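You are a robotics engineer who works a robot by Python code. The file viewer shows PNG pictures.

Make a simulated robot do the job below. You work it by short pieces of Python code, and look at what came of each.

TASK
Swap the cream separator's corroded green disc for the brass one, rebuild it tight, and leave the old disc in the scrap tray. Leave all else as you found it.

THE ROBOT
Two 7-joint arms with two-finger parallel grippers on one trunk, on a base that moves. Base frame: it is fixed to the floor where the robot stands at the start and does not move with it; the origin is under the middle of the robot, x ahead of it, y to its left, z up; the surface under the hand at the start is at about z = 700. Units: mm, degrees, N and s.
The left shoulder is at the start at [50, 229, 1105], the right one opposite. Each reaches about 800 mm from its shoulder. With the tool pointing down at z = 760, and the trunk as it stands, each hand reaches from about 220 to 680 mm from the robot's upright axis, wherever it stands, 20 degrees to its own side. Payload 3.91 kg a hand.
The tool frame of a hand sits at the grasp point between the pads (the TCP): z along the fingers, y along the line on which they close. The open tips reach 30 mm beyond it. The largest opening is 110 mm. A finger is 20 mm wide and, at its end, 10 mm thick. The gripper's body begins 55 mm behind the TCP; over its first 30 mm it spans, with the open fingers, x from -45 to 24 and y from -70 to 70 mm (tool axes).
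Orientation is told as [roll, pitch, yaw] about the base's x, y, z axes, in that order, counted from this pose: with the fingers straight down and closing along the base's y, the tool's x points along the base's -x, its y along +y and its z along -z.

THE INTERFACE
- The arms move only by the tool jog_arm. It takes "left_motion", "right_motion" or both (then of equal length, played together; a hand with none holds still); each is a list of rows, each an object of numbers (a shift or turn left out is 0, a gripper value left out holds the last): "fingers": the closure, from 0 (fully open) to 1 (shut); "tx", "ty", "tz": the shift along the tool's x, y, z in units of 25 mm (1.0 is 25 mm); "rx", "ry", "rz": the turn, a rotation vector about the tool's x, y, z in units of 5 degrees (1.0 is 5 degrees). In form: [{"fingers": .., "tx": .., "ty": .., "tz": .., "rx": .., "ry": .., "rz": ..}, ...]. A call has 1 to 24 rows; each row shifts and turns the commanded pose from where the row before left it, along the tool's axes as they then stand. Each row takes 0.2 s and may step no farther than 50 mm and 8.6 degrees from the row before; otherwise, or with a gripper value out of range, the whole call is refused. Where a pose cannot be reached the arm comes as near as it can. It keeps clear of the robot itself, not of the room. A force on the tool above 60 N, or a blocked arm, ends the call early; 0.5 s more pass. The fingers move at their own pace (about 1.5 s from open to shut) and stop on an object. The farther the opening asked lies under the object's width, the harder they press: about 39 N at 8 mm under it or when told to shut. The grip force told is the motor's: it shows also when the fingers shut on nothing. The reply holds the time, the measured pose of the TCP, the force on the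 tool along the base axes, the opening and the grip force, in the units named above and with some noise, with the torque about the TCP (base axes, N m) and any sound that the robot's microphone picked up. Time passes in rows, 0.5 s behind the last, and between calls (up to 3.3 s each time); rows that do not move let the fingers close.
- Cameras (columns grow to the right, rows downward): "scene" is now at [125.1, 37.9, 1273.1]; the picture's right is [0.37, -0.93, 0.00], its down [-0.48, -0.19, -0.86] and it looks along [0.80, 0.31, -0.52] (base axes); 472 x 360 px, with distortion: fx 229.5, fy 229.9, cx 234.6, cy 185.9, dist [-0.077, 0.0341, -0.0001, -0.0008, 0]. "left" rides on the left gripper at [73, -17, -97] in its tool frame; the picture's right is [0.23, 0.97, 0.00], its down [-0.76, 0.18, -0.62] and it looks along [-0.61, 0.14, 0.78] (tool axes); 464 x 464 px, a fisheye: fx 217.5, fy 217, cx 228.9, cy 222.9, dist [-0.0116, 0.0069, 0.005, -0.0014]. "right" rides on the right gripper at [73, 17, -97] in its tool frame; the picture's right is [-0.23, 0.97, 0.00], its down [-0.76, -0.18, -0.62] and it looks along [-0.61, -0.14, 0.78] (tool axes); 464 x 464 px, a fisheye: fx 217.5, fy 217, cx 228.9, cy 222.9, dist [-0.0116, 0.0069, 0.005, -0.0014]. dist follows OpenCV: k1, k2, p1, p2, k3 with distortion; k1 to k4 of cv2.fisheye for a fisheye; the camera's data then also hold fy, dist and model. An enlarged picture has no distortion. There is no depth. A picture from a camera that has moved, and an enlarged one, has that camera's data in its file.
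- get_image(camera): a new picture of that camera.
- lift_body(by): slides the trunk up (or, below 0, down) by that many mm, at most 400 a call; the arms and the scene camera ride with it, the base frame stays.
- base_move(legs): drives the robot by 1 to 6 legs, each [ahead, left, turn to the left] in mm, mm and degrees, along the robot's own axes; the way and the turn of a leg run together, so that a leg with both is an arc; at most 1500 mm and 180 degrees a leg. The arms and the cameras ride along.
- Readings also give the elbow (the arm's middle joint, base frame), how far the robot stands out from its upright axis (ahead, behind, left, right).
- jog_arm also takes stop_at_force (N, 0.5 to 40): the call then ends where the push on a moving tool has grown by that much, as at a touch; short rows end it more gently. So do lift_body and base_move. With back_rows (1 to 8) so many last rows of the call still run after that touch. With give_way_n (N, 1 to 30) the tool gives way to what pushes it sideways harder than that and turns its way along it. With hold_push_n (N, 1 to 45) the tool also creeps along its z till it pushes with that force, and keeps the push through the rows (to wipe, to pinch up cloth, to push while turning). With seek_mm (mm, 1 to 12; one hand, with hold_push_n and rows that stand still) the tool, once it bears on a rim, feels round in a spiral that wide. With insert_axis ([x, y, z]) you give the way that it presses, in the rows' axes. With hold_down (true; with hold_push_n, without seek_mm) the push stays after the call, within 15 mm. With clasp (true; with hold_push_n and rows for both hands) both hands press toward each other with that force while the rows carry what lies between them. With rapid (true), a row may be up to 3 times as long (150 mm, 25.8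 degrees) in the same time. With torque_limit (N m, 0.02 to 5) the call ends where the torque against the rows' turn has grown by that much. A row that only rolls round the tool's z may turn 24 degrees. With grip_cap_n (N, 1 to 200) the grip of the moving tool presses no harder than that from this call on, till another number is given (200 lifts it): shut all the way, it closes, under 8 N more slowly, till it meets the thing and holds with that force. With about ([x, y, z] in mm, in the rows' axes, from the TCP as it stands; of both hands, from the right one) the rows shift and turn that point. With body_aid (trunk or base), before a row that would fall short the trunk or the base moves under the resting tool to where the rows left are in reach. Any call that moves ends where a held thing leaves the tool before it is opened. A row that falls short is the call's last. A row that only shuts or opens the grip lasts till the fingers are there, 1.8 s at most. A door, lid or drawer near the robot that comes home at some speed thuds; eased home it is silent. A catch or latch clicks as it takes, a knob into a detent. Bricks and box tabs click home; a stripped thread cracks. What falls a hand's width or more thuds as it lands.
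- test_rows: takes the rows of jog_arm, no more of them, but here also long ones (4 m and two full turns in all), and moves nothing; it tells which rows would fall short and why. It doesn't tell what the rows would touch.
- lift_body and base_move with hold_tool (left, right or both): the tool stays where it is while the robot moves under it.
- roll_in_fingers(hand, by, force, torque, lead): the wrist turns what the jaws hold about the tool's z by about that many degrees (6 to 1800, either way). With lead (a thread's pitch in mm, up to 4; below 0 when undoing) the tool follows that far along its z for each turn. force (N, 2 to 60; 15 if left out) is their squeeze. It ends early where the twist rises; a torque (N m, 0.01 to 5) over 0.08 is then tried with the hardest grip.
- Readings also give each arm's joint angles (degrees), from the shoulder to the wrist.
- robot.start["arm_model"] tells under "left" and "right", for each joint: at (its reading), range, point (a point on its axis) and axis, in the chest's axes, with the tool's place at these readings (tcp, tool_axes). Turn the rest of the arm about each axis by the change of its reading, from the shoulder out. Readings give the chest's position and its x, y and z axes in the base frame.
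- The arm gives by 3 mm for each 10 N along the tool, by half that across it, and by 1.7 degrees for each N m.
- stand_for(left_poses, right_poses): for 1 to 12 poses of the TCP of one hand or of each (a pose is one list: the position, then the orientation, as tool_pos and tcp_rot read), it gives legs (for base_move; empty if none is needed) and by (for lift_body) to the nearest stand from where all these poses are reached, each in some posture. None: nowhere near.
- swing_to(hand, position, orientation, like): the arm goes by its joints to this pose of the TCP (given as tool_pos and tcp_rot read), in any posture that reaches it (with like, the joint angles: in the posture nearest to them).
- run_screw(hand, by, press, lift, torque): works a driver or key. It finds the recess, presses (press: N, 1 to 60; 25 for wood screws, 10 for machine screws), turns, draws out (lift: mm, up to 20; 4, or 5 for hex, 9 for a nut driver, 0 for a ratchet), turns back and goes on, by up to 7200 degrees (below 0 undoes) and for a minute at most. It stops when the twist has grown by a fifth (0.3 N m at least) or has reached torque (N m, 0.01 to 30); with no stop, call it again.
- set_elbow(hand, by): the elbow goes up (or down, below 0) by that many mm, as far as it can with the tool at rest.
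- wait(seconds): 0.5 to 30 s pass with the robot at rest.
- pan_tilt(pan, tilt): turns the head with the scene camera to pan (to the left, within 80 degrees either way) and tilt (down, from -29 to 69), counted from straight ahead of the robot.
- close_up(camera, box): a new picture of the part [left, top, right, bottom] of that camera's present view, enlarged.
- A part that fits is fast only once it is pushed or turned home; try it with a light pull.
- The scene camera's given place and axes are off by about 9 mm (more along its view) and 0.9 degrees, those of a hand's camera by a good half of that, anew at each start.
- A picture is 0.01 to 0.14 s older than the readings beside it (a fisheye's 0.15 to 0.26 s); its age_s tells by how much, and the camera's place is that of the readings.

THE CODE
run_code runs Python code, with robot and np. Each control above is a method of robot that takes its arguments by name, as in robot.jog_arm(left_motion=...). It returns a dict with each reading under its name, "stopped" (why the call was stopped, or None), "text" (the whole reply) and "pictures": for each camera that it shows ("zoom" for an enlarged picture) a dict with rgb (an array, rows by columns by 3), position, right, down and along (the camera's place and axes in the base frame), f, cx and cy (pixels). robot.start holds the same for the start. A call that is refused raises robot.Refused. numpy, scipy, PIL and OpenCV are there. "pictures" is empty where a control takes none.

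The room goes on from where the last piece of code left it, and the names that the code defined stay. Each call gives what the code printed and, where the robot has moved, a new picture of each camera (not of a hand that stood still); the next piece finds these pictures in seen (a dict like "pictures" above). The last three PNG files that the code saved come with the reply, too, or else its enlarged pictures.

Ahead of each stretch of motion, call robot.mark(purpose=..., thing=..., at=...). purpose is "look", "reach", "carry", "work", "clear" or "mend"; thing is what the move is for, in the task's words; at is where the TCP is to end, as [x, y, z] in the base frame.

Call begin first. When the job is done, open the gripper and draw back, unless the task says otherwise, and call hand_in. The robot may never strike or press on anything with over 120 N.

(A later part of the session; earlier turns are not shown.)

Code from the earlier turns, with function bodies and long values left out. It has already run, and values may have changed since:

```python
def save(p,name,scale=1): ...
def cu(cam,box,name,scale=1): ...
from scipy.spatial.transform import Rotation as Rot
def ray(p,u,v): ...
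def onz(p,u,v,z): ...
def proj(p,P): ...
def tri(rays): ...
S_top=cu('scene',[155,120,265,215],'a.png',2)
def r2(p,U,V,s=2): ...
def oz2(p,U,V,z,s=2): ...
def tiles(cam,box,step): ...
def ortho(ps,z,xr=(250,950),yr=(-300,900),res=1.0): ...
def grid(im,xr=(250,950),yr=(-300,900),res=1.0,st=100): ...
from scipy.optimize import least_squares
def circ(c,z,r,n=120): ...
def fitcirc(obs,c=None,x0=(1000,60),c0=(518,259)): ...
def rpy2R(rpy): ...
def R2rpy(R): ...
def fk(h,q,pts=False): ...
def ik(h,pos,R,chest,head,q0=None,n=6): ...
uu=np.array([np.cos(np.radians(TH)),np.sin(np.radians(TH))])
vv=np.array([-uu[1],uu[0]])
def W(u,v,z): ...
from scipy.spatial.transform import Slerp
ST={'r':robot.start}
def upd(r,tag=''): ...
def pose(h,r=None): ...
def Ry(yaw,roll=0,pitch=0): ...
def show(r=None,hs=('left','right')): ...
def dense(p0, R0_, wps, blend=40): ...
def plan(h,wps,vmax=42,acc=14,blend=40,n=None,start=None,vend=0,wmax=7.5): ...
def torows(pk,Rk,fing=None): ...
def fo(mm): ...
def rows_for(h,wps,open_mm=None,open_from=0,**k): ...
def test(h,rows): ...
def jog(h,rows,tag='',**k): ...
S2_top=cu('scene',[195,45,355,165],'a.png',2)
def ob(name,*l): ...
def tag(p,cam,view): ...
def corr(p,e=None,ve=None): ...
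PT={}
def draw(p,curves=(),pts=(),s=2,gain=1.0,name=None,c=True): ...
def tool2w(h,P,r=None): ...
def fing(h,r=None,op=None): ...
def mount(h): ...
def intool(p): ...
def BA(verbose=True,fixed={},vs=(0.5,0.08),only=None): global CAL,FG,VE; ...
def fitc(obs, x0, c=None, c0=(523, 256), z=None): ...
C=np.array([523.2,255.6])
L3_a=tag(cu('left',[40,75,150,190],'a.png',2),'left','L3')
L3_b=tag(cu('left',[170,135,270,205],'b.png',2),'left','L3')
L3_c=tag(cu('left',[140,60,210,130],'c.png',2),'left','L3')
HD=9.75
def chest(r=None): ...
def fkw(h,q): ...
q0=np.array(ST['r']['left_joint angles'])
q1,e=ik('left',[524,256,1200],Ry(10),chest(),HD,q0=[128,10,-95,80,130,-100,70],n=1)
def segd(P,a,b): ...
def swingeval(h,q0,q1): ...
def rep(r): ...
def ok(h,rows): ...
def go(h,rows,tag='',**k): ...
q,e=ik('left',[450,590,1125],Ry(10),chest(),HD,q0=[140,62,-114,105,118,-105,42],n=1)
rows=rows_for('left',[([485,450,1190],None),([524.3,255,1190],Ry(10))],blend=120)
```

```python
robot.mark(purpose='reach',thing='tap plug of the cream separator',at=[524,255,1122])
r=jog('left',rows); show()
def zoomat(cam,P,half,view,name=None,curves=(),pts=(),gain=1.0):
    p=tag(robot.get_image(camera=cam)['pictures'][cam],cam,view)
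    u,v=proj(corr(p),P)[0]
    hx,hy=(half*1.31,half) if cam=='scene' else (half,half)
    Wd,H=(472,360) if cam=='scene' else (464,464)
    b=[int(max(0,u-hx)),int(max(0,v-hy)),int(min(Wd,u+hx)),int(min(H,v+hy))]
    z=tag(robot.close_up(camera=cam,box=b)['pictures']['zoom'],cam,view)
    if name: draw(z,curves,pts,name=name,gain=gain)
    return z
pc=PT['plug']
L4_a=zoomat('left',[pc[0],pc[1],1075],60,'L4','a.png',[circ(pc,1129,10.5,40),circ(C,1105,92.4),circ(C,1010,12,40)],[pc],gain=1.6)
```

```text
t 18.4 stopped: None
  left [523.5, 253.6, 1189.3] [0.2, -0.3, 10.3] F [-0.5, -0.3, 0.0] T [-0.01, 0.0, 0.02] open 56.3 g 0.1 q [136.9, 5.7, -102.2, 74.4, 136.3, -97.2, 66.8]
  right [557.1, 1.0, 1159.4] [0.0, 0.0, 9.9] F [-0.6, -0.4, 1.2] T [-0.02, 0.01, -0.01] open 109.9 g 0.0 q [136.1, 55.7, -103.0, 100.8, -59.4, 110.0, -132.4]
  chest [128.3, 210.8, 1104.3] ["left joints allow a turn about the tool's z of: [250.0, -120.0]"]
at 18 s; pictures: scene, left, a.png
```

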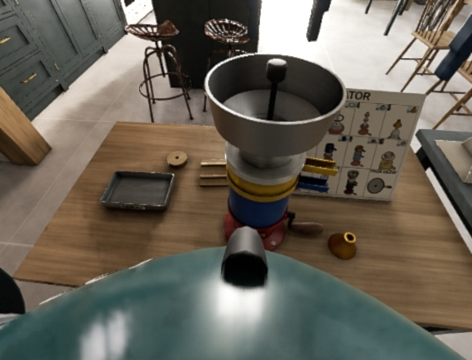

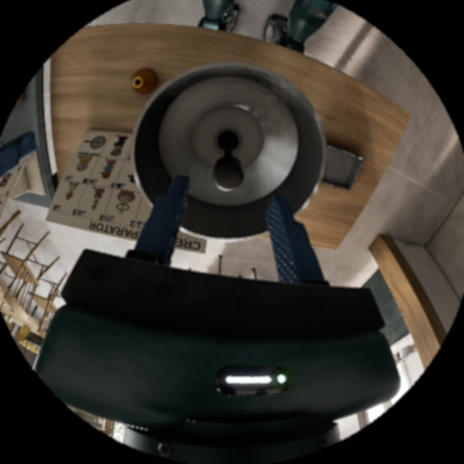

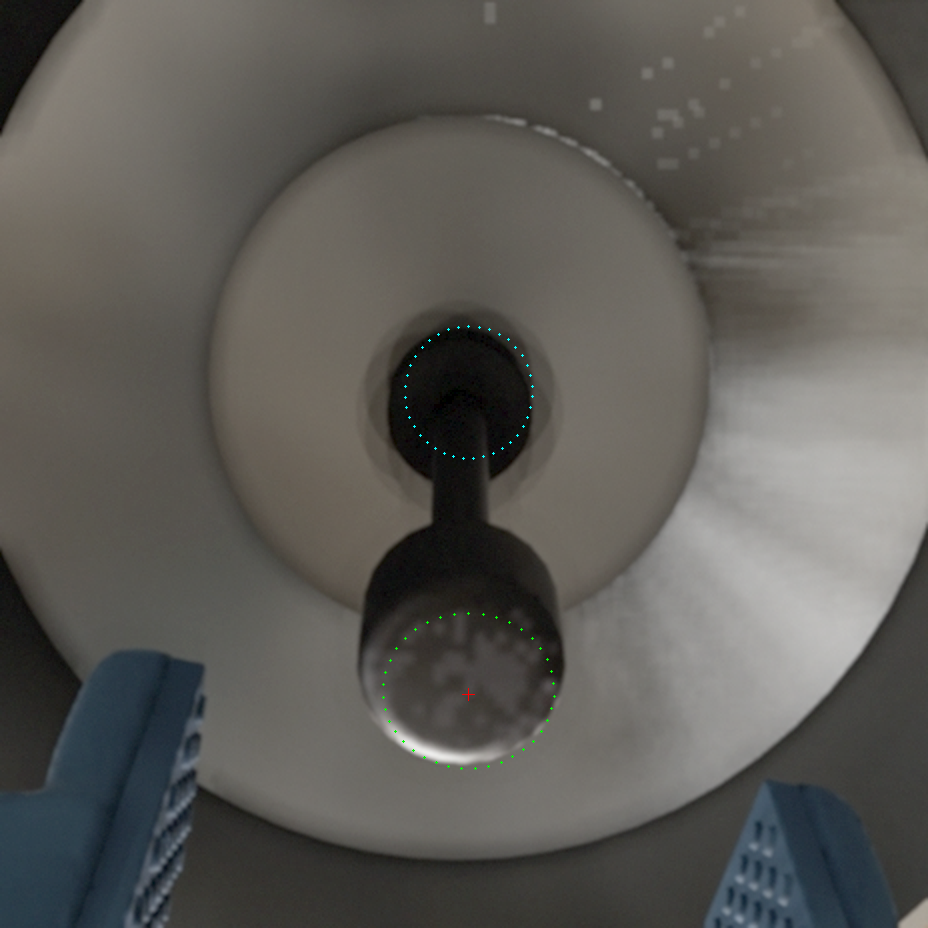

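```python
from scipy.ndimage import map_coordinates, gaussian_filter
def snap(p,c,z,r,w=6,pol=0,ang=(0,360),n=90,thr=3,ch=None):
    q=corr(p); t=np.radians(np.linspace(ang[0],ang[1],n,endpoint=False))
    f=lambda rr: proj(q,np.stack([c[0]+rr*np.cos(t),c[1]+rr*np.sin(t),np.full(n,z)],1))
    a=f(r); tt=proj(q,np.stack([c[0]+r*np.cos(t+.01),c[1]+r*np.sin(t+.01),np.full(n,z)],1))-a
    nn=np.stack([tt[:,1],-tt[:,0]],1); nn/=np.linalg.norm(nn,axis=1)[:,None]; nn*=np.sign(((f(r+1)-a)*nn).sum(1))[:,None]
    im=255*(p['rgb']/255.)**0.7
    im=gaussian_filter(im,(0.8,0.8,0)); H,Wd=im.shape[:2]; s=np.arange(-w,w+.01,.25); out=[]
    for i in range(n):
        uv=a[i]+s[:,None]*nn[i]
        if uv.min()<2 or uv[:,0].max()>Wd-3 or uv[:,1].max()>H-3: continue
        pr=np.stack([map_coordinates(im[:,:,k],[uv[:,1],uv[:,0]],order=1) for k in range(3)],1)
        g=np.gradient(pr,s,axis=0)
        g=(g@np.array(ch) if ch is not None else g.mean(1))*pol if pol else np.linalg.norm(g,axis=1)/1.7
        g=gaussian_filter(g,2); j=np.argmax(g)
        if g[j]>thr and 0<j<len(s)-1: out.append((p,uv[j][0],uv[j][1]))
    return out
def cfit(pts,c0,z0,r0,fix=''):
    groups={}
    for p,u,v in pts: groups.setdefault(id(p),[p,[]])[1].append(ray(corr(p),u,v))
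    G=[(np.array([o for o,d in g[1]]),np.array([d for o,d in g[1]])) for g in groups.values()]
    x0=np.array([c0[0],c0[1],z0,r0],float); wt=np.array([1e3 if 'c' in fix else 1e-3]*2+[1e3 if 'z' in fix else 1e-3,1e3 if 'r' in fix else 1e-3])
    def res(x):
        out=[]
        for o,d in G:
            P=o+d*((x[2]-o[:,2])/d[:,2])[:,None]; e=P[:,:2]-x[:2]; L=np.linalg.norm(e,axis=1); nrm=e/L[:,None]
            k=1/np.sqrt(1+((d[:,:2]*nrm).sum(1)/d[:,2])**2)
            out.append((L-x[3])*k)
        return np.r_[np.concatenate(out),(x-x0)*wt]
    s=least_squares(res,x0,loss='cauchy',f_scale=0.3)
    e=s.fun[:-4]
    return s.x,'n=%d med=%.2f in=%.2f'%(len(e),np.median(abs(e)),np.mean(abs(e)<0.6))
def sfit(specs,c,z,r,fix='',it=(6,3),thr=2):
    for w in it:
        pts=[]
        for sp in specs: pts+=snap(sp[0],c,z,r,w=w,pol=sp[1],ang=sp[2] if len(sp)>2 else (0,360),thr=thr)
        x,info=cfit(pts,c,z,r,fix); c,z,r=x[:2],x[2],x[3]
    return x,info
L4_b=tag(cu('left',[125,55,335,250],'x.png'),'left','L4')
R2_t=tag(cu('right',[372,70,452,225],'x.png'),'right','R2b')
print('floor edge',sfit([(L4_a,1),(L3_a,1)],C,1008,45,it=(12,6,3)))
print('cone top',sfit([(L4_b,-1),(L3_a,-1),(S2_top,-1,(-50,60))],C,1050,80,it=(12,6,3)))
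print('rim in',sfit([(L4_b,1),(L3_a,1),(S2_top,1),(S_top,1)],C,1105,89,it=(6,3)))
print('rim out',sfit([(L4_b,-1),(L3_a,-1),(S2_top,-1),(S_top,-1)],C,1105,92.4,it=(4,3)))
print('flange',sfit([(L4_a,1),(L3_a,1)],C,1014,13,it=(8,4)))
draw(L4_b,[circ(C,1105,92.4),circ(C,1105,89)],name='a.png',gain=1.5);
draw(S2_top,[circ(C,1105,92.4),circ(C,1105,89),circ(C,1129,10.5,30),circ(C,1126,12,30),circ(C,1108,12,30)],name='b.png',gain=1.5);
```

```text
floor edge (array([ 523.9,  253.2, 1017.7,   46.5]), 'n=94 med=0.26 in=0.77')
cone top (array([ 522.3,  254.6, 1049.3,   79.8]), 'n=177 med=0.20 in=0.85')
rim in (array([ 522.9,  254.4, 1105.3,   88.4]), 'n=271 med=0.20 in=0.84')
rim out (array([ 523.4,  254.4, 1105.3,   93. ]), 'n=216 med=0.16 in=0.82')
flange (array([ 523.8,  253.9, 1020.8,   13.7]), 'n=137 med=0.31 in=0.78')
at 18 s; pictures: x.png, a.png, b.png
```

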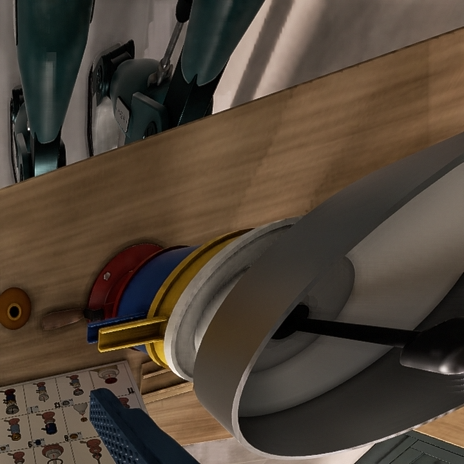

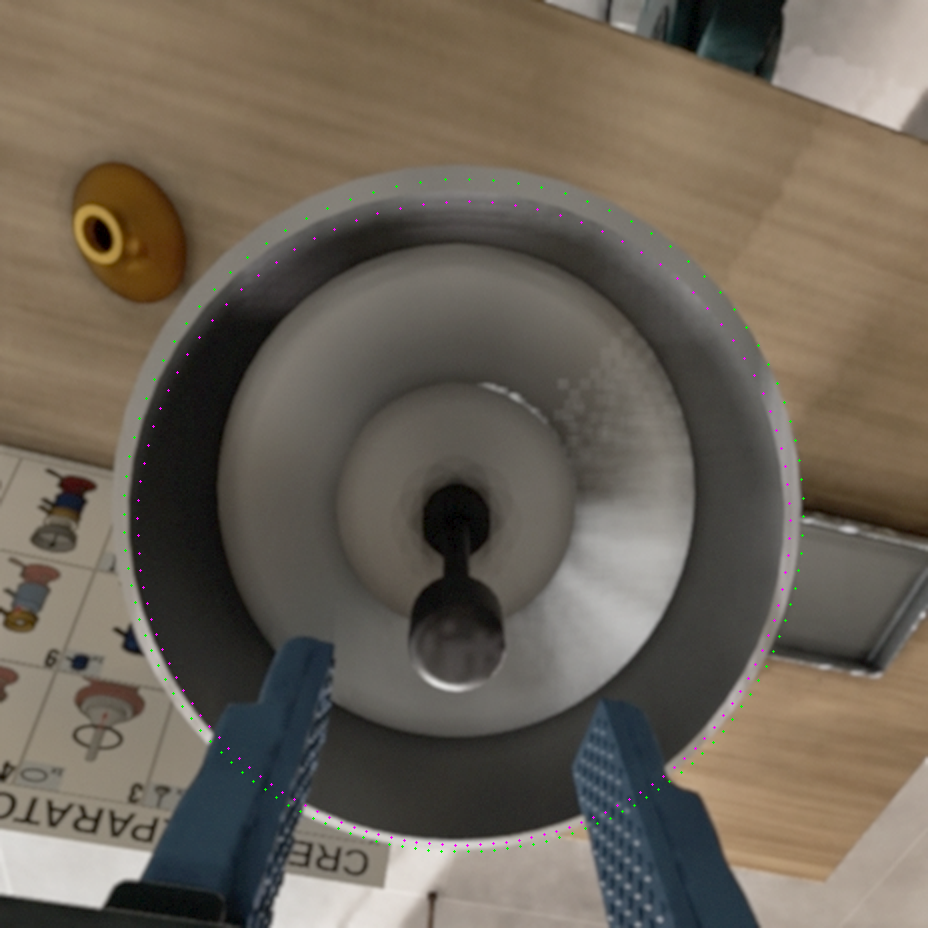

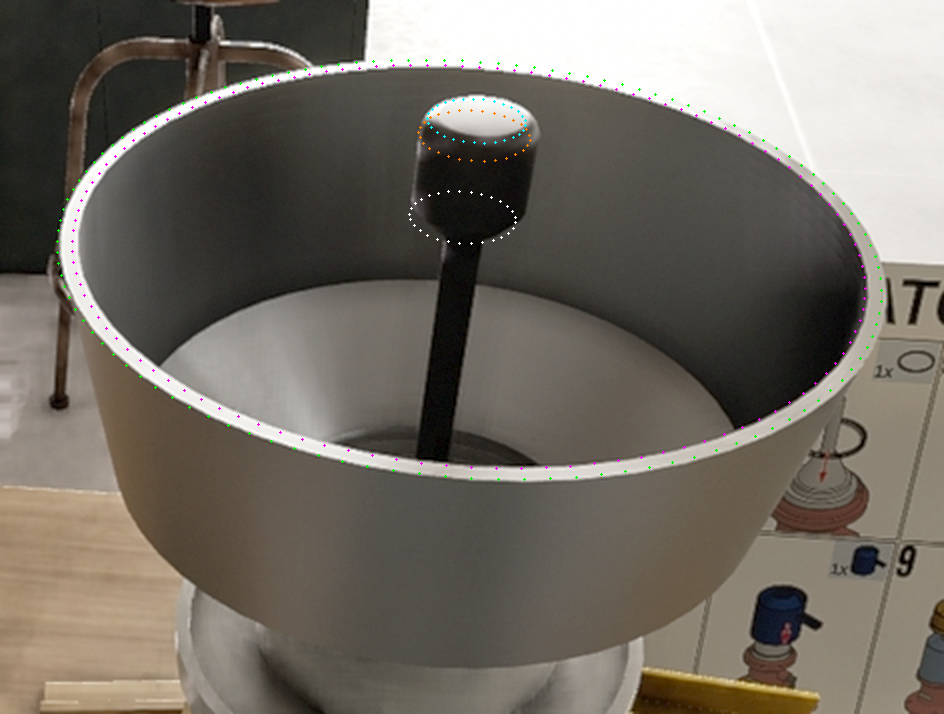

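```python
C=np.array([523.2,254.3])
rows=rows_for('left',[([523.3,254.2,1122],Ry(10))],open_mm=42,vmax=25,acc=8)+[{'fingers':1.0}]
r=go('left',rows,'plug grip'); show(hs=['left'])
G={}; G['plug']=pose('left')
```

```text
t 20.6 stopped: None
  left [522.6, 254.8, 1121.4] [0.1, 0.3, 9.8] F [0.2, -1.3, 0.4] T [0.01, 0.0, -0.01] open 24.6 g 39.3 q [132.4, 8.1, -104.8, 84.9, 132.6, -88.1, 70.1]
  chest [128.4, 210.8, 1104.7] ["left joints allow a turn about the tool's z of: [250.0, -120.0]"]
at 21 s; pictures: scene, left
```

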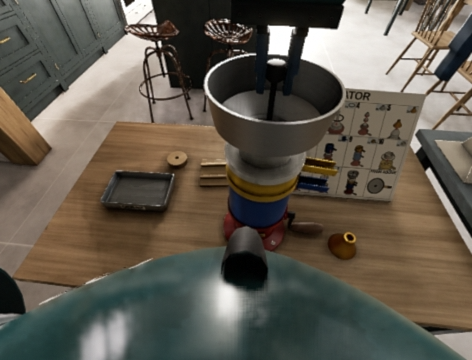

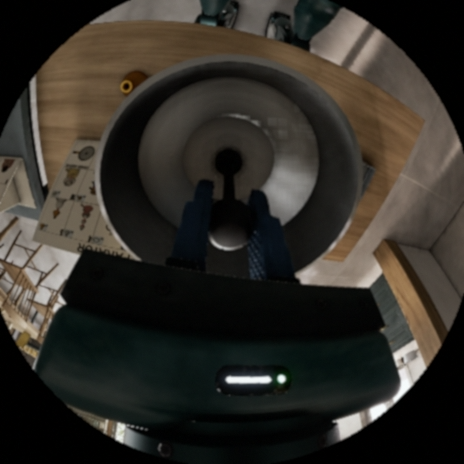

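```python
L5_a=zoomat('left',[C[0],C[1],1040],45,'L5')
p0,_=pose('left')
B=PT['block']
wps=[([p0[0],p0[1],1250],None,50),([545,430,1250],None,70),([B[0]-10,B[1],1000],None,120),([B[0],B[1],885],Ry(10))]
rows=rows_for('left',wps,vmax=45,acc=12)
print(len(rows),ok('left',rows))
pk,_,_=plan('left',wps,vmax=45,acc=12); print(np.c_[pk,np.linalg.norm(pk[:,:2]-C,axis=1)])
```

```text
19 True
[[ 522.6  254.8 1121.4    0.8]
 [ 522.6  254.8 1128.8    0.8]
 [ 522.6  254.8 1148.     0.8]
 [ 522.6  254.8 1179.1    0.8]
 [ 523.   257.6 1221.     3.3]
 [ 527.   289.5 1248.7   35.5]
 [ 532.7  333.9 1250.    80.1]
 [ 538.9  378.2 1249.   124.9]
 [ 550.3  419.2 1236.1  167.1]
 [ 567.6  449.2 1208.3  199.9]
 [ 587.1  468.  1172.7  223.1]
 [ 606.8  485.8 1136.6  246.1]
 [ 626.5  503.6 1100.5  269.8]
 [ 645.5  520.6 1063.8  293.1]
 [ 661.9  534.5 1024.5  312.6]
 [ 674.9  544.6  982.9  327.6]
 [ 683.9  550.5  942.1  337. ]
 [ 688.6  552.7  911.4  341.1]
 [ 690.6  553.   892.4  342.5]
 [ 691.3  553.1  885.   342.8]]
at 21 s; pictures: scene, 101_zoom.png
```

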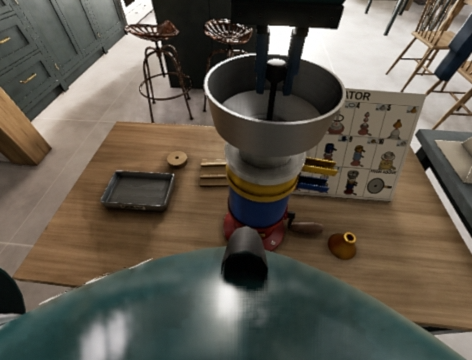

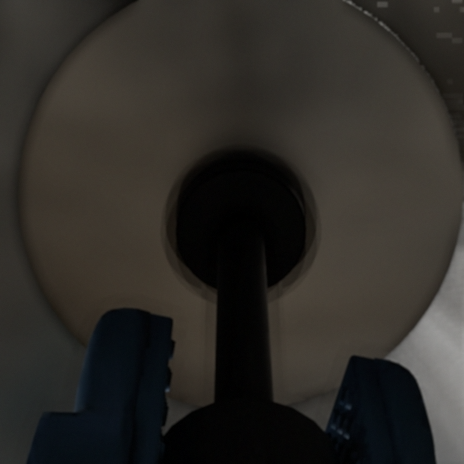

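```python
robot.mark(purpose='carry',thing='tap plug',at=[691,553,826])
r=go('left',rows_for('left',[([p0[0],p0[1],1215],None)],vmax=30,acc=7),'plug up'); show(hs=['left'])
tp=pose('left')[0]
S5=zoomat('scene',tp-[0,0,100],32,'S5','a.png',[circ(tp,tp[2]-104,13.7,30)],[tp-[0,0,104],tp-[0,0,114],tp-[0,0,124]],gain=1.6)
L6=zoomat('left',tp-[0,0,110],40,'L6','b.png',gain=1.8)
```

```text
t 22.6 stopped: None
  left [523.6, 256.5, 1213.8] [0.2, 0.4, 9.7] F [1.0, 0.3, -3.8] T [-0.02, 0.01, 0.02] open 24.6 g 38.9 q [137.1, 4.6, -100.0, 69.4, 136.3, -101.8, 65.3]
  chest [128.3, 211.2, 1104.9] ["left joints allow a turn about the tool's z of: [240.0, -120.0]"]
at 23 s; pictures: scene, left, a.png, b.png
```

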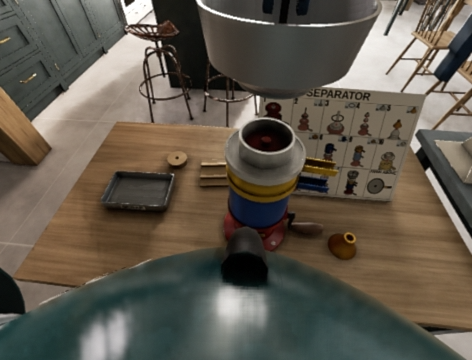

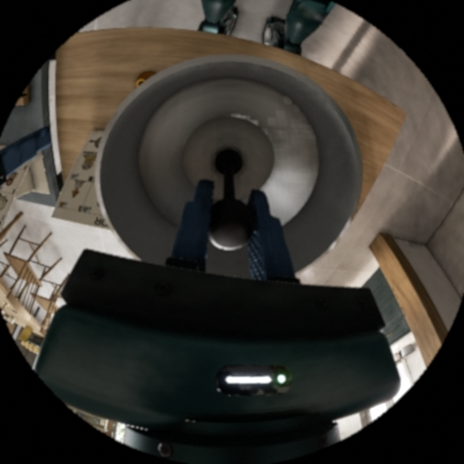

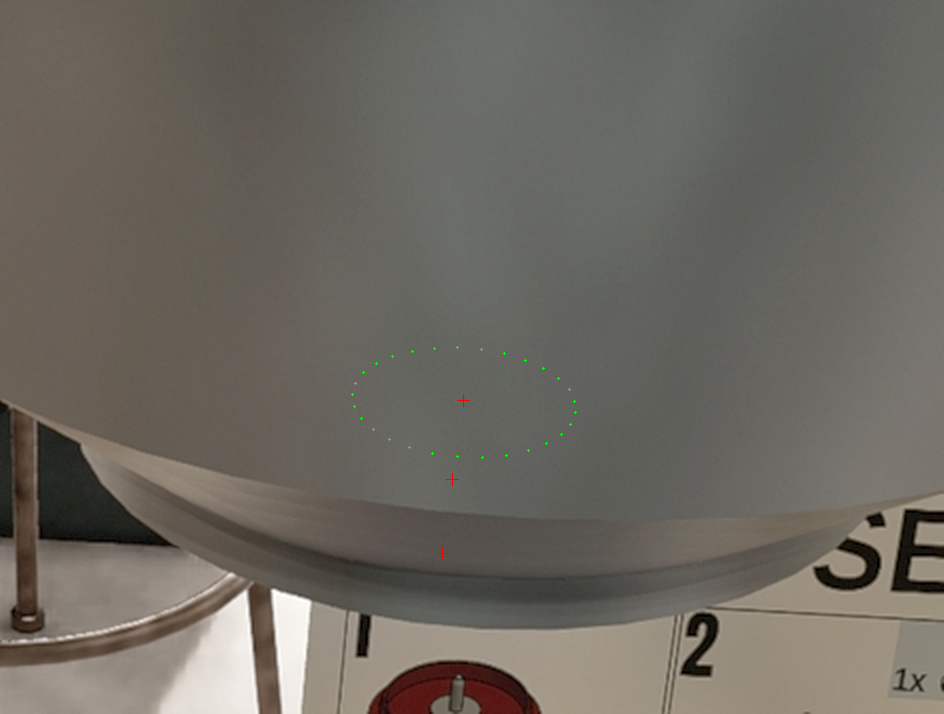

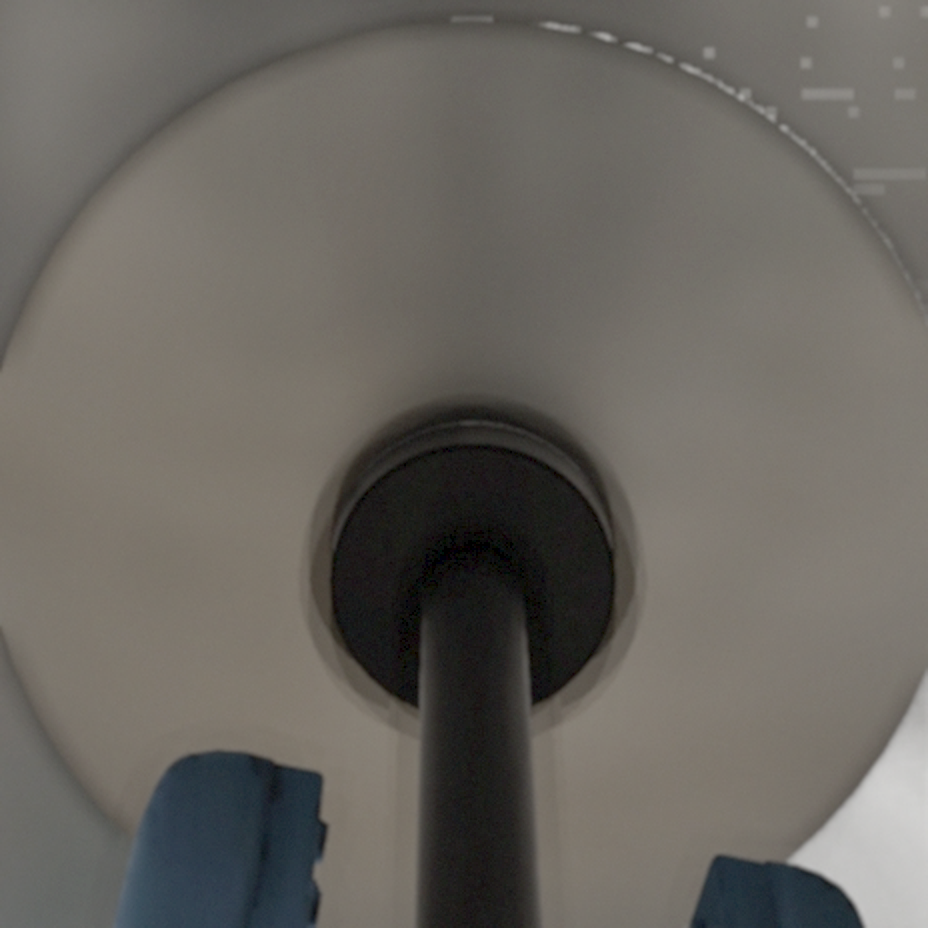

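```python
def toolpic(p):
    q=intool(p); return q
def fit_tool(p,z,r,pol,w=(6,3)):
    q=intool(p); q['position']=q['position']*[1,1,1]
    return sfit([(q,pol)],[0,0],z,r,fix='r',it=w)
L6b=zoomat('left',tp-[0,0,110],45,'L6')
for p in (L5_a,L6,L6b): print(fit_tool(p,103.5,46.5,1))
r=upd(robot.wait(seconds=2)); show(hs=['left'])
L6c=zoomat('left',tp-[0,0,110],45,'L6'); print(fit_tool(L6c,103.5,46.5,1))
S6=zoomat('scene',[C[0],C[1],1010],50,'S5','a.png',[circ(C,1014,44),circ(C,988.5,68)],gain=1.5)
S6b=zoomat('scene',[C[0],C[1],1130],70,'S5','b.png',[circ(tp,1006+92.4,50),circ(tp,1014+92.4,50)],gain=1.5)
R6=zoomat('right',[C[0],C[1],1050],45,'R2b','c.png',gain=1.5)
```

```text
(array([ -4. ,  -0.6, 104.7,  46.5]), 'n=41 med=0.10 in=0.98')
(array([ -1.7,   0.8, 105.5,  46.5]), 'n=7 med=0.12 in=1.00')
(array([ -1.2,   0.2, 104.7,  46.5]), 'n=13 med=0.18 in=1.00')
t 24.6 stopped: None
  left [523.7, 256.6, 1213.6] [0.2, 0.4, 9.7] F [0.9, 0.3, -3.7] T [0.01, 0.03, 0.01] open 24.6 g 38.8 q [137.1, 4.7, -100.0, 69.5, 136.3, -101.8, 65.3]
  chest [128.3, 211.2, 1104.9] []
(array([ -1.2,   0.2, 104.7,  46.5]), 'n=11 med=0.13 in=1.00')
at 25 s; pictures: scene, a.png, b.png, c.png
```

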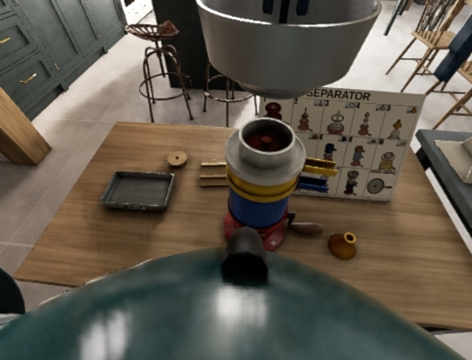

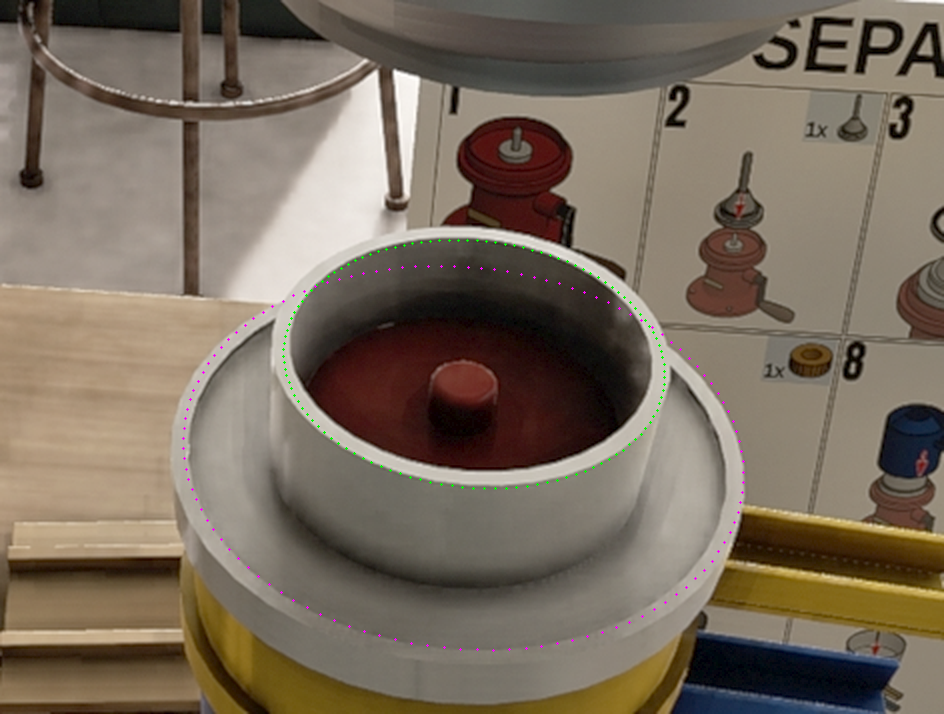

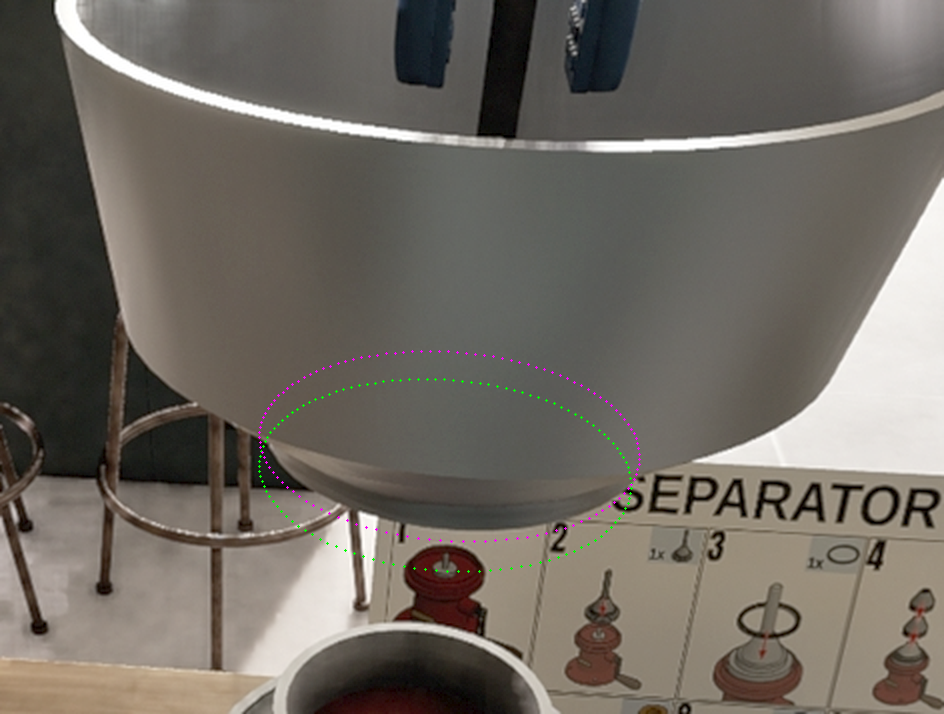

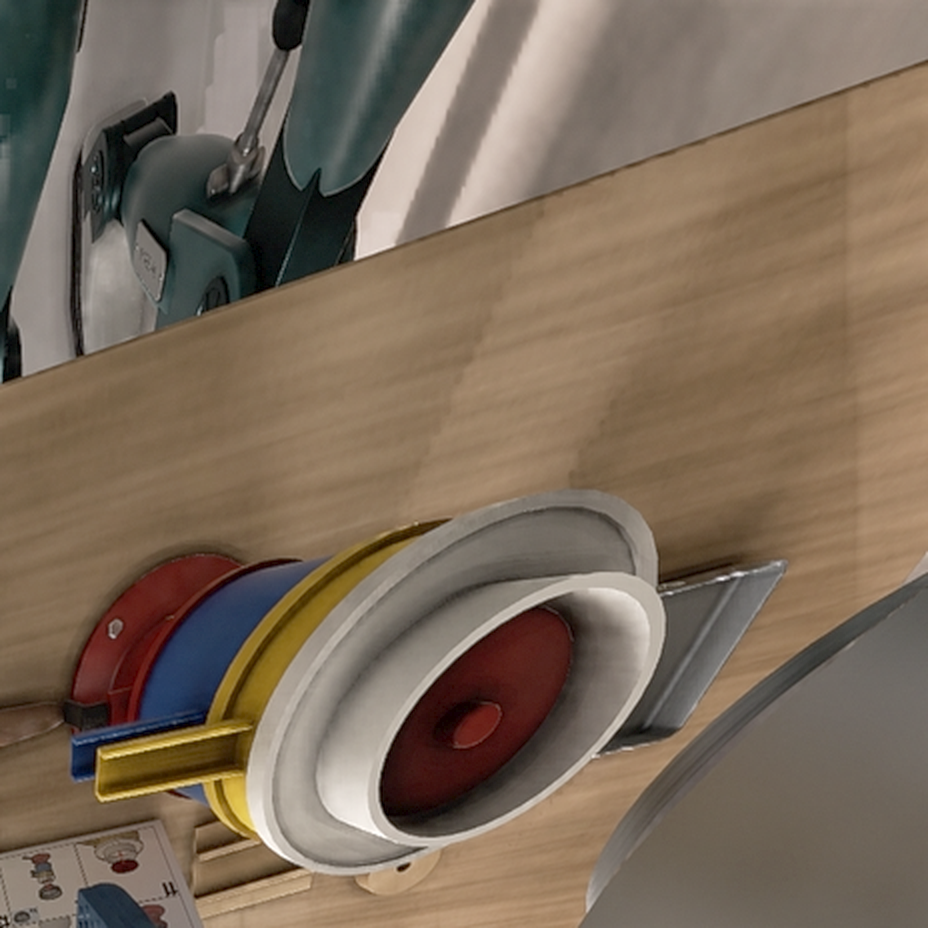

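```python
print('collar out',sfit([(S6,-1,(-80,80)),(R6,-1)],C,1015.5,46,it=(6,3)))
print('collar in',sfit([(S6,1),(R6,1)],C,1015.5,42,it=(6,3)))
print('cham out',sfit([(S6,-1,(50,110)),(S6,-1,(250,310)),(R6,-1,(60,150))],C,989,70,it=(6,3)))
print('cham in',sfit([(S6,1,(50,130)),(S6,1,(230,310)),(R6,1,(0,330))],C,989,66,it=(6,3)))
print('knob',tri([r2(corr(S6),464,381),r2(corr(R6),477,725)]))
# tank foot
for nm,o in dict(foot_bot=[(S5,85,455),(S5,130,517),(S5,250,584),(S5,400,619),(S5,530,629),(S5,680,609),(S5,800,564),(S5,860,517)],
   foot_top=[(S5,100,462),(S5,250,540),(S5,400,570),(S5,530,578),(S5,680,563),(S5,800,530)]).items():
    print(nm,fitc(o,(1110,50),c=[523.7,256.0]), )
Lraw=tag(robot.get_image(camera='left')['pictures']['left'],'left','L6')
L6d=tag(cu('left',[92,50,368,290],'x.png'),'left','L6')
print('rim in tool',sfit([(intool(L6d),-1,(-110,110))],[0,0],16,93,fix='r',it=(6,3)))
print('cone in tool',sfit([(intool(L6d),-1)],[0,0],72,79.8,fix='r',it=(6,3)))
print('floor in tool',sfit([(intool(L6d),1)],[0,0],104,46.5,fix='r',it=(6,3),thr=1))
draw(R6,[circ(C,1015.5,46),circ(C,1015.5,42),circ(C,989,70),circ(C,989,66)],name='a.png');
```

```text
collar out (array([ 524.1,  256.2, 1016. ,   46.1]), 'n=141 med=0.13 in=0.94')
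collar in (array([ 524. ,  255.6, 1016. ,   41.6]), 'n=165 med=0.21 in=0.88')
cham out (array([523.1, 255.5, 985.4,  70.1]), 'n=198 med=0.08 in=0.96')
cham in (array([523.8, 255.6, 984.9,  65.9]), 'n=248 med=0.10 in=0.93')
knob (array([ 523.7,  255.5, 1005.6]), [0.1, 0.1])
foot_bot (array([1109.4,   50. ]), array([-9., -1.,  1., -1.,  1., -1.,  0.,  4.]))
foot_top (array([1117.8,   54.4]), array([ 3.,  5.,  1., -1., -4., -3.]))
rim in tool (array([-1.6, -0.9, 16.2, 93. ]), 'n=49 med=0.06 in=0.96')
cone in tool (array([-1.3,  0.1, 72.3, 79.8]), 'n=63 med=0.24 in=0.71')
floor in tool (array([ -3. ,  -2.1, 100.5,  46.5]), 'n=69 med=0.41 in=0.64')
at 25 s; pictures: x.png, a.png
```

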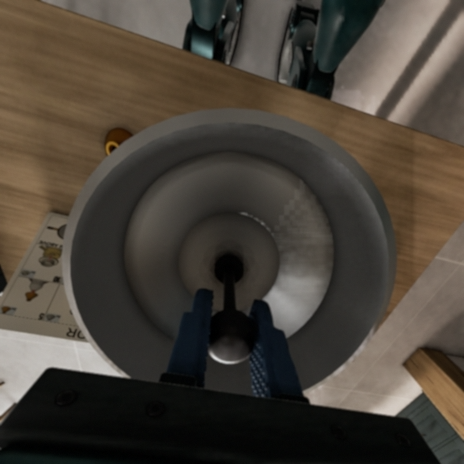

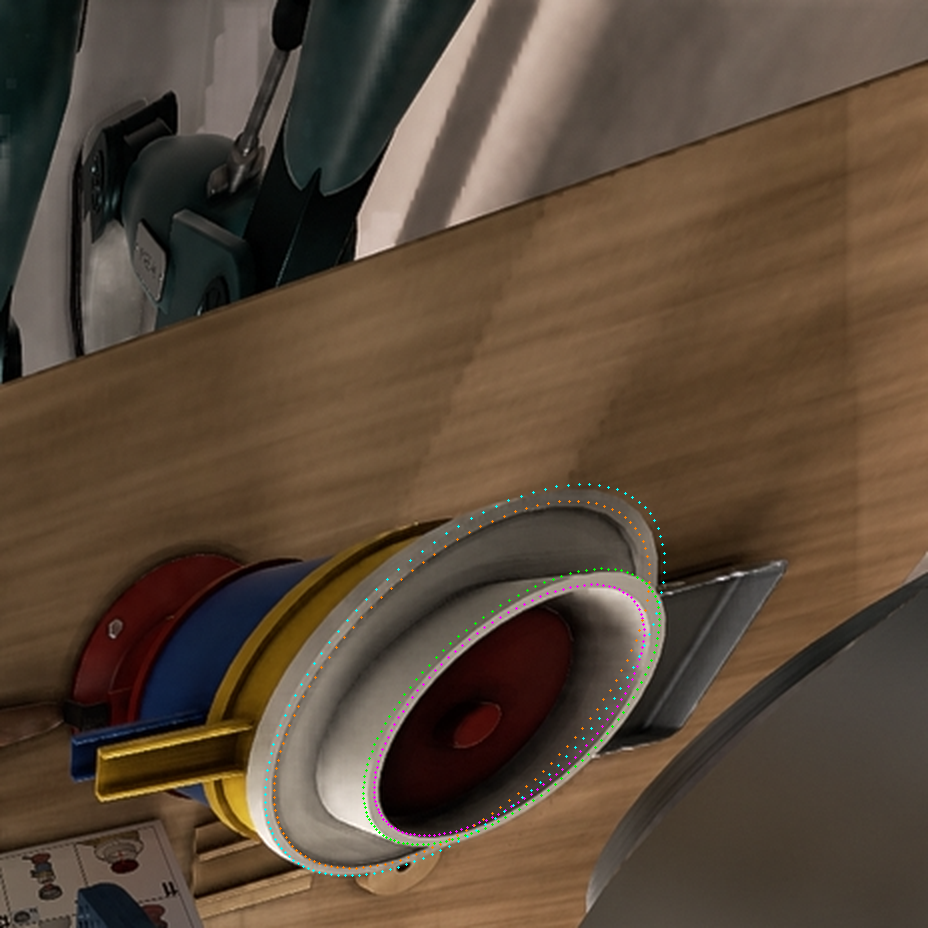

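```python
C=np.array([523.6,255.3])
def UV(P): d=np.array(P)[:2]-C; return np.array([d@uu,d@vv])
RA=np.array([681.0,408.5]); print(UV(RA),UV(PT['cardBL']))
wps=[(np.r_[W(110,170,1200)[:2],1190],None,110),(np.r_[RA+10*vv,980],None,60),(np.r_[RA,862],Ry(10))]
pk,_,_=plan('left',wps,vmax=32,acc=6); print(np.c_[[UV(p) for p in pk],pk[:,2],np.linalg.norm(pk[:,:2]-C,axis=1)])
rows=rows_for('left',wps,vmax=32,acc=6); print(len(rows),ok('left',rows))
```

```text
[181.6 123.5] [119.3  11.9]
[[   0.3    1.3 1213.6    1.3]
 [   2.4    4.5 1213.1    5.1]
 [   7.8   12.7 1212.    14.9]
 [  16.3   25.9 1210.2   30.6]
 [  28.1   44.1 1207.6   52.3]
 [  43.2   67.2 1204.4   79.9]
 [  60.6   93.5 1199.9  111.5]
 [  79.1  117.8 1190.5  141.9]
 [  98.   137.7 1174.2  169. ]
 [ 115.7  150.3 1151.   189.7]
 [ 130.7  155.  1123.3  202.7]
 [ 142.8  153.2 1093.7  209.4]
 [ 153.   148.1 1063.8  213. ]
 [ 163.2  142.9 1034.   216.9]
 [ 171.9  138.1 1003.6  220.5]
 [ 177.9  133.9  972.4  222.6]
 [ 181.   130.4  940.9  223.1]
 [ 181.6  127.9  913.2  222.1]
 [ 181.6  126.   891.5  221.1]
 [ 181.6  124.7  875.7  220.3]
 [ 181.6  123.9  865.9  219.8]
 [ 181.6  123.5  862.   219.6]]
21 True
at 25 s; pictures: scene
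```

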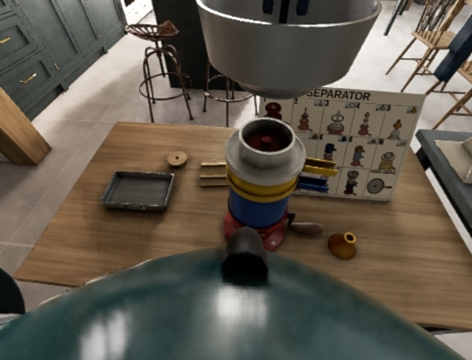

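```python
robot.mark(purpose='carry',thing='supply tank with its plug',at=[681,408,826])
r=jog('left',rows,'tank carry'); show(hs=['left'])
tp=pose('left')[0]
S7=zoomat('scene',tp-[0,0,90],50,'S7','a.png',[circ(tp,tp[2]-16,93),circ(tp,tp[2]-104.5,50)],gain=1.5)
```

```text
t 29.2 stopped: None
  left [681.9, 405.9, 863.7] [-0.1, -0.1, 9.9] F [0.1, -0.1, -3.4] T [0.0, -0.03, 0.01] open 24.6 g 39.0 q [97.9, 12.8, -117.2, 60.7, 110.0, -72.1, 43.0]
  chest [128.0, 211.8, 1106.6] ["left joints allow a turn about the tool's z of: [210.0, -140.0]"]
at 29 s; pictures: scene, left, a.png
```

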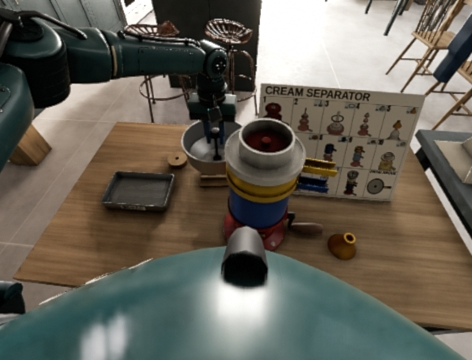

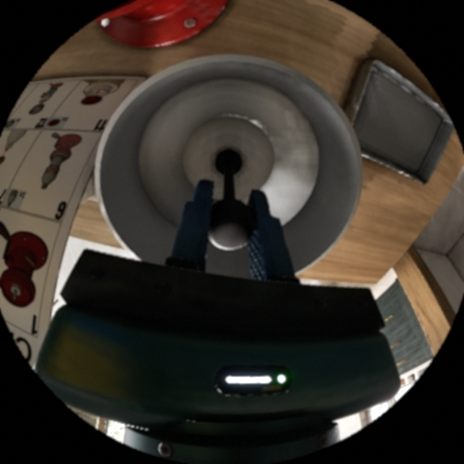

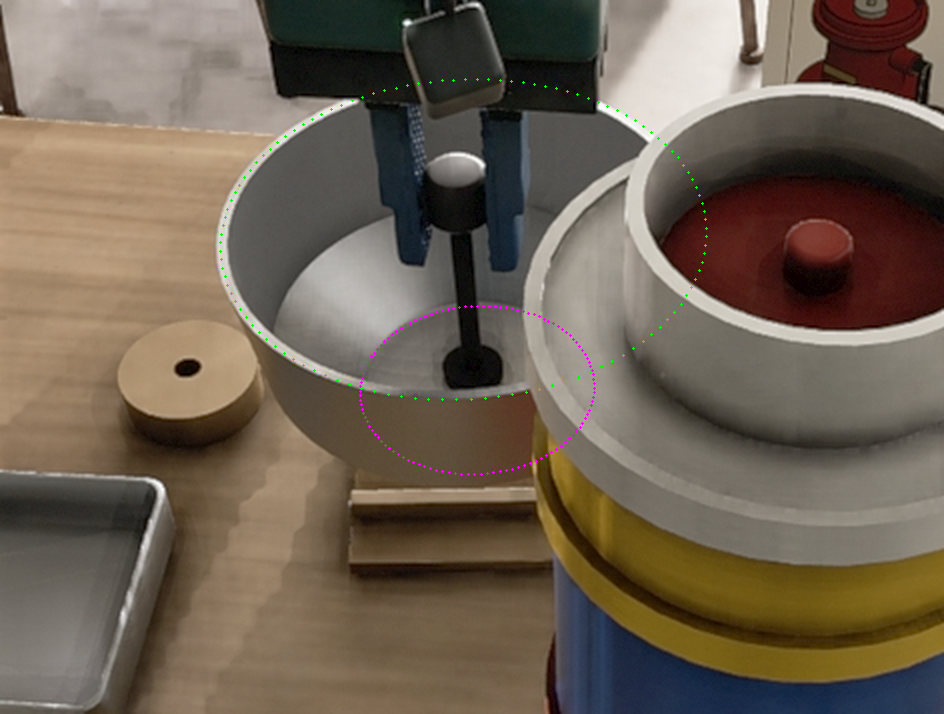

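```python
def lin(h,target,R=None,step=4.0,last=None):
    p,R0_=pose(h); target=np.array(target,float); R=R0_ if R is None else R
    n=int(np.ceil(np.linalg.norm(target-p)/step))
    s=np.linspace(0,1,n+1); pk=p+s[:,None]*(target-p)
    return torows(pk,Slerp([0,1],Rot.from_matrix([R0_,R]))(s).as_matrix())
def down(h,via,zend,R=None,s1=5,s2=2.5):
    # to via (xy corrected) then straight down to zend
    p,R0_=pose(h); R=R0_ if R is None else R; via=np.array(via,float)
    n1=max(1,int(np.ceil(np.linalg.norm(via-p)/s1))); n2=max(1,int(np.ceil(abs(via[2]-zend)/s2)))
    s=np.linspace(0,1,n1+1); pk=list(p+s[:,None]*(via-p)); Rk=list(Slerp([0,1],Rot.from_matrix([R0_,R]))(s).as_matrix())
    for z in np.linspace(via[2],zend,n2+1)[1:]: pk.append(np.r_[via[:2],z]); Rk.append(R)
    return torows(np.array(pk),Rk)
rows=down('left',[680,407.5,838],812,Ry(10))
r=go('left',rows,'tank down',stop_at_force=4.5); show(hs=['left'])
```

```text
t 32.1 stopped: stopped in row 12 (left hand): the force on the tool changed by as much as was asked; the commanded pose now lies on the row's line, as far along as the tool got
  left [680.5, 407.1, 829.3] [-0.1, 0.0, 9.9] F [0.6, 0.7, -1.6] T [0.01, 0.02, 0.0] open 24.6 g 38.8 q [94.8, 12.0, -118.9, 59.4, 109.3, -68.9, 42.6]
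  chest [128.5, 211.8, 1103.9] ["left joints allow a turn about the tool's z of: [210.0, -140.0]", "stopped in row 12 (left hand): the force on the tool changed by as much as was asked; the commanded pose now lies on the row's line, as far along as the tool got"]
at 32 s; pictures: scene, left
```

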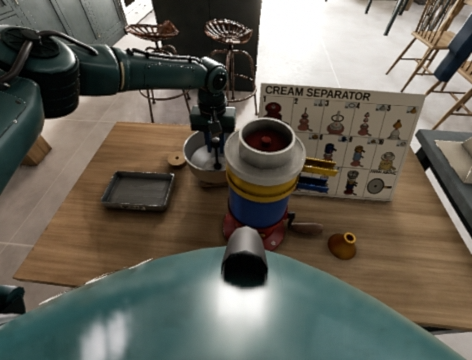

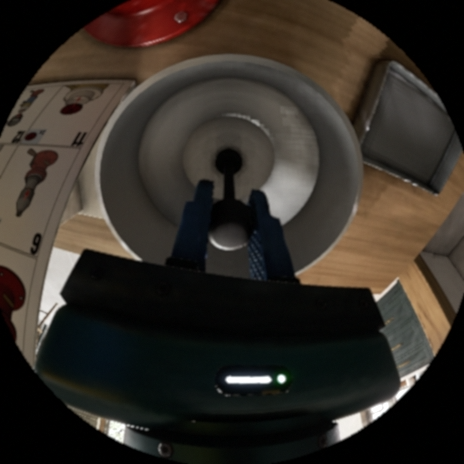

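```python
G['tank_park']=pose('left')
L7ref=tag(cu('left',[92,50,368,290],'x.png'),'left','L7')
def both(lw,rw,lopen=None,ropen=None,lpre=[],rpre=[],lk={},rk={},lfrom=0,rfrom=0,run=True,tag='',**k):
    n=max(len(plan('left',lw,**lk)[0]),len(plan('right',rw,**rk)[0]))-1
    L=rows_for('left',lw,open_mm=lopen,open_from=lfrom,n=n,**lk); R=rows_for('right',rw,open_mm=ropen,open_from=rfrom,n=n,**rk)
    m=max(len(lpre),len(rpre)); Z={'tx':0.0}
    L=lpre+[Z]*(m-len(lpre))+L; R=rpre+[Z]*(m-len(rpre))+R
    t=rep(robot.test_rows(left_motion=L,right_motion=R)); print(len(L),t)
    assert t==['every row is in reach'] and len(L)<=24
    if run: return upd(robot.jog_arm(left_motion=L,right_motion=R,**k),tag)
pl=pose('left')[0]
robot.mark(purpose='reach',thing='float chamber',at=[523.6,255.3,1020])
r=both([(np.r_[pl[:2],930],None,50),(W(0,270,1060),Ry(10))],[(np.r_[C+[3,-60],1130],None,60),(np.r_[C,1075],Ry(10))],lpre=[{'fingers':fo(48)}],lk=dict(vmax=36,acc=10),rk=dict(vmax=36,acc=10),tag='to chamber'); show()
R7=zoomat('right',[C[0],C[1],1000],80,'R7','a.png',[circ(C,1016,46),circ(C,1016,41.7),circ(C,985.2,70),circ(C,985.2,66)],gain=1.3)
S8=zoomat('scene',[681,408,800],50,'S8','b.png',[circ([681.9,407.1],813.2,93)],gain=1.3)
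```

```text
15 ['every row is in reach']
t 36.2 stopped: None
  left [475.4, 521.1, 1059.7] [-0.1, 0.0, 9.9] F [0.5, 0.5, 1.0] T [-0.02, -0.02, -0.01] open 48.3 g 0.0 q [132.7, 54.9, -114.7, 111.9, 115.9, -92.1, 52.3]
  right [522.5, 255.5, 1075.4] [0.0, 0.0, 9.9] F [0.2, -0.5, -0.5] T [-0.01, -0.02, -0.01] open 109.9 g 0.1 q [125.4, 18.2, -102.6, 97.1, -56.8, 86.1, -106.0]
  chest [128.4, 211.8, 1103.7] ["left joints allow a turn about the tool's z of: [230.0, -130.0]", "right joints allow a turn about the tool's z of: [310.0, -70.0]"]
at 36 s; pictures: scene, right, left, x.png, a.png, b.png
```

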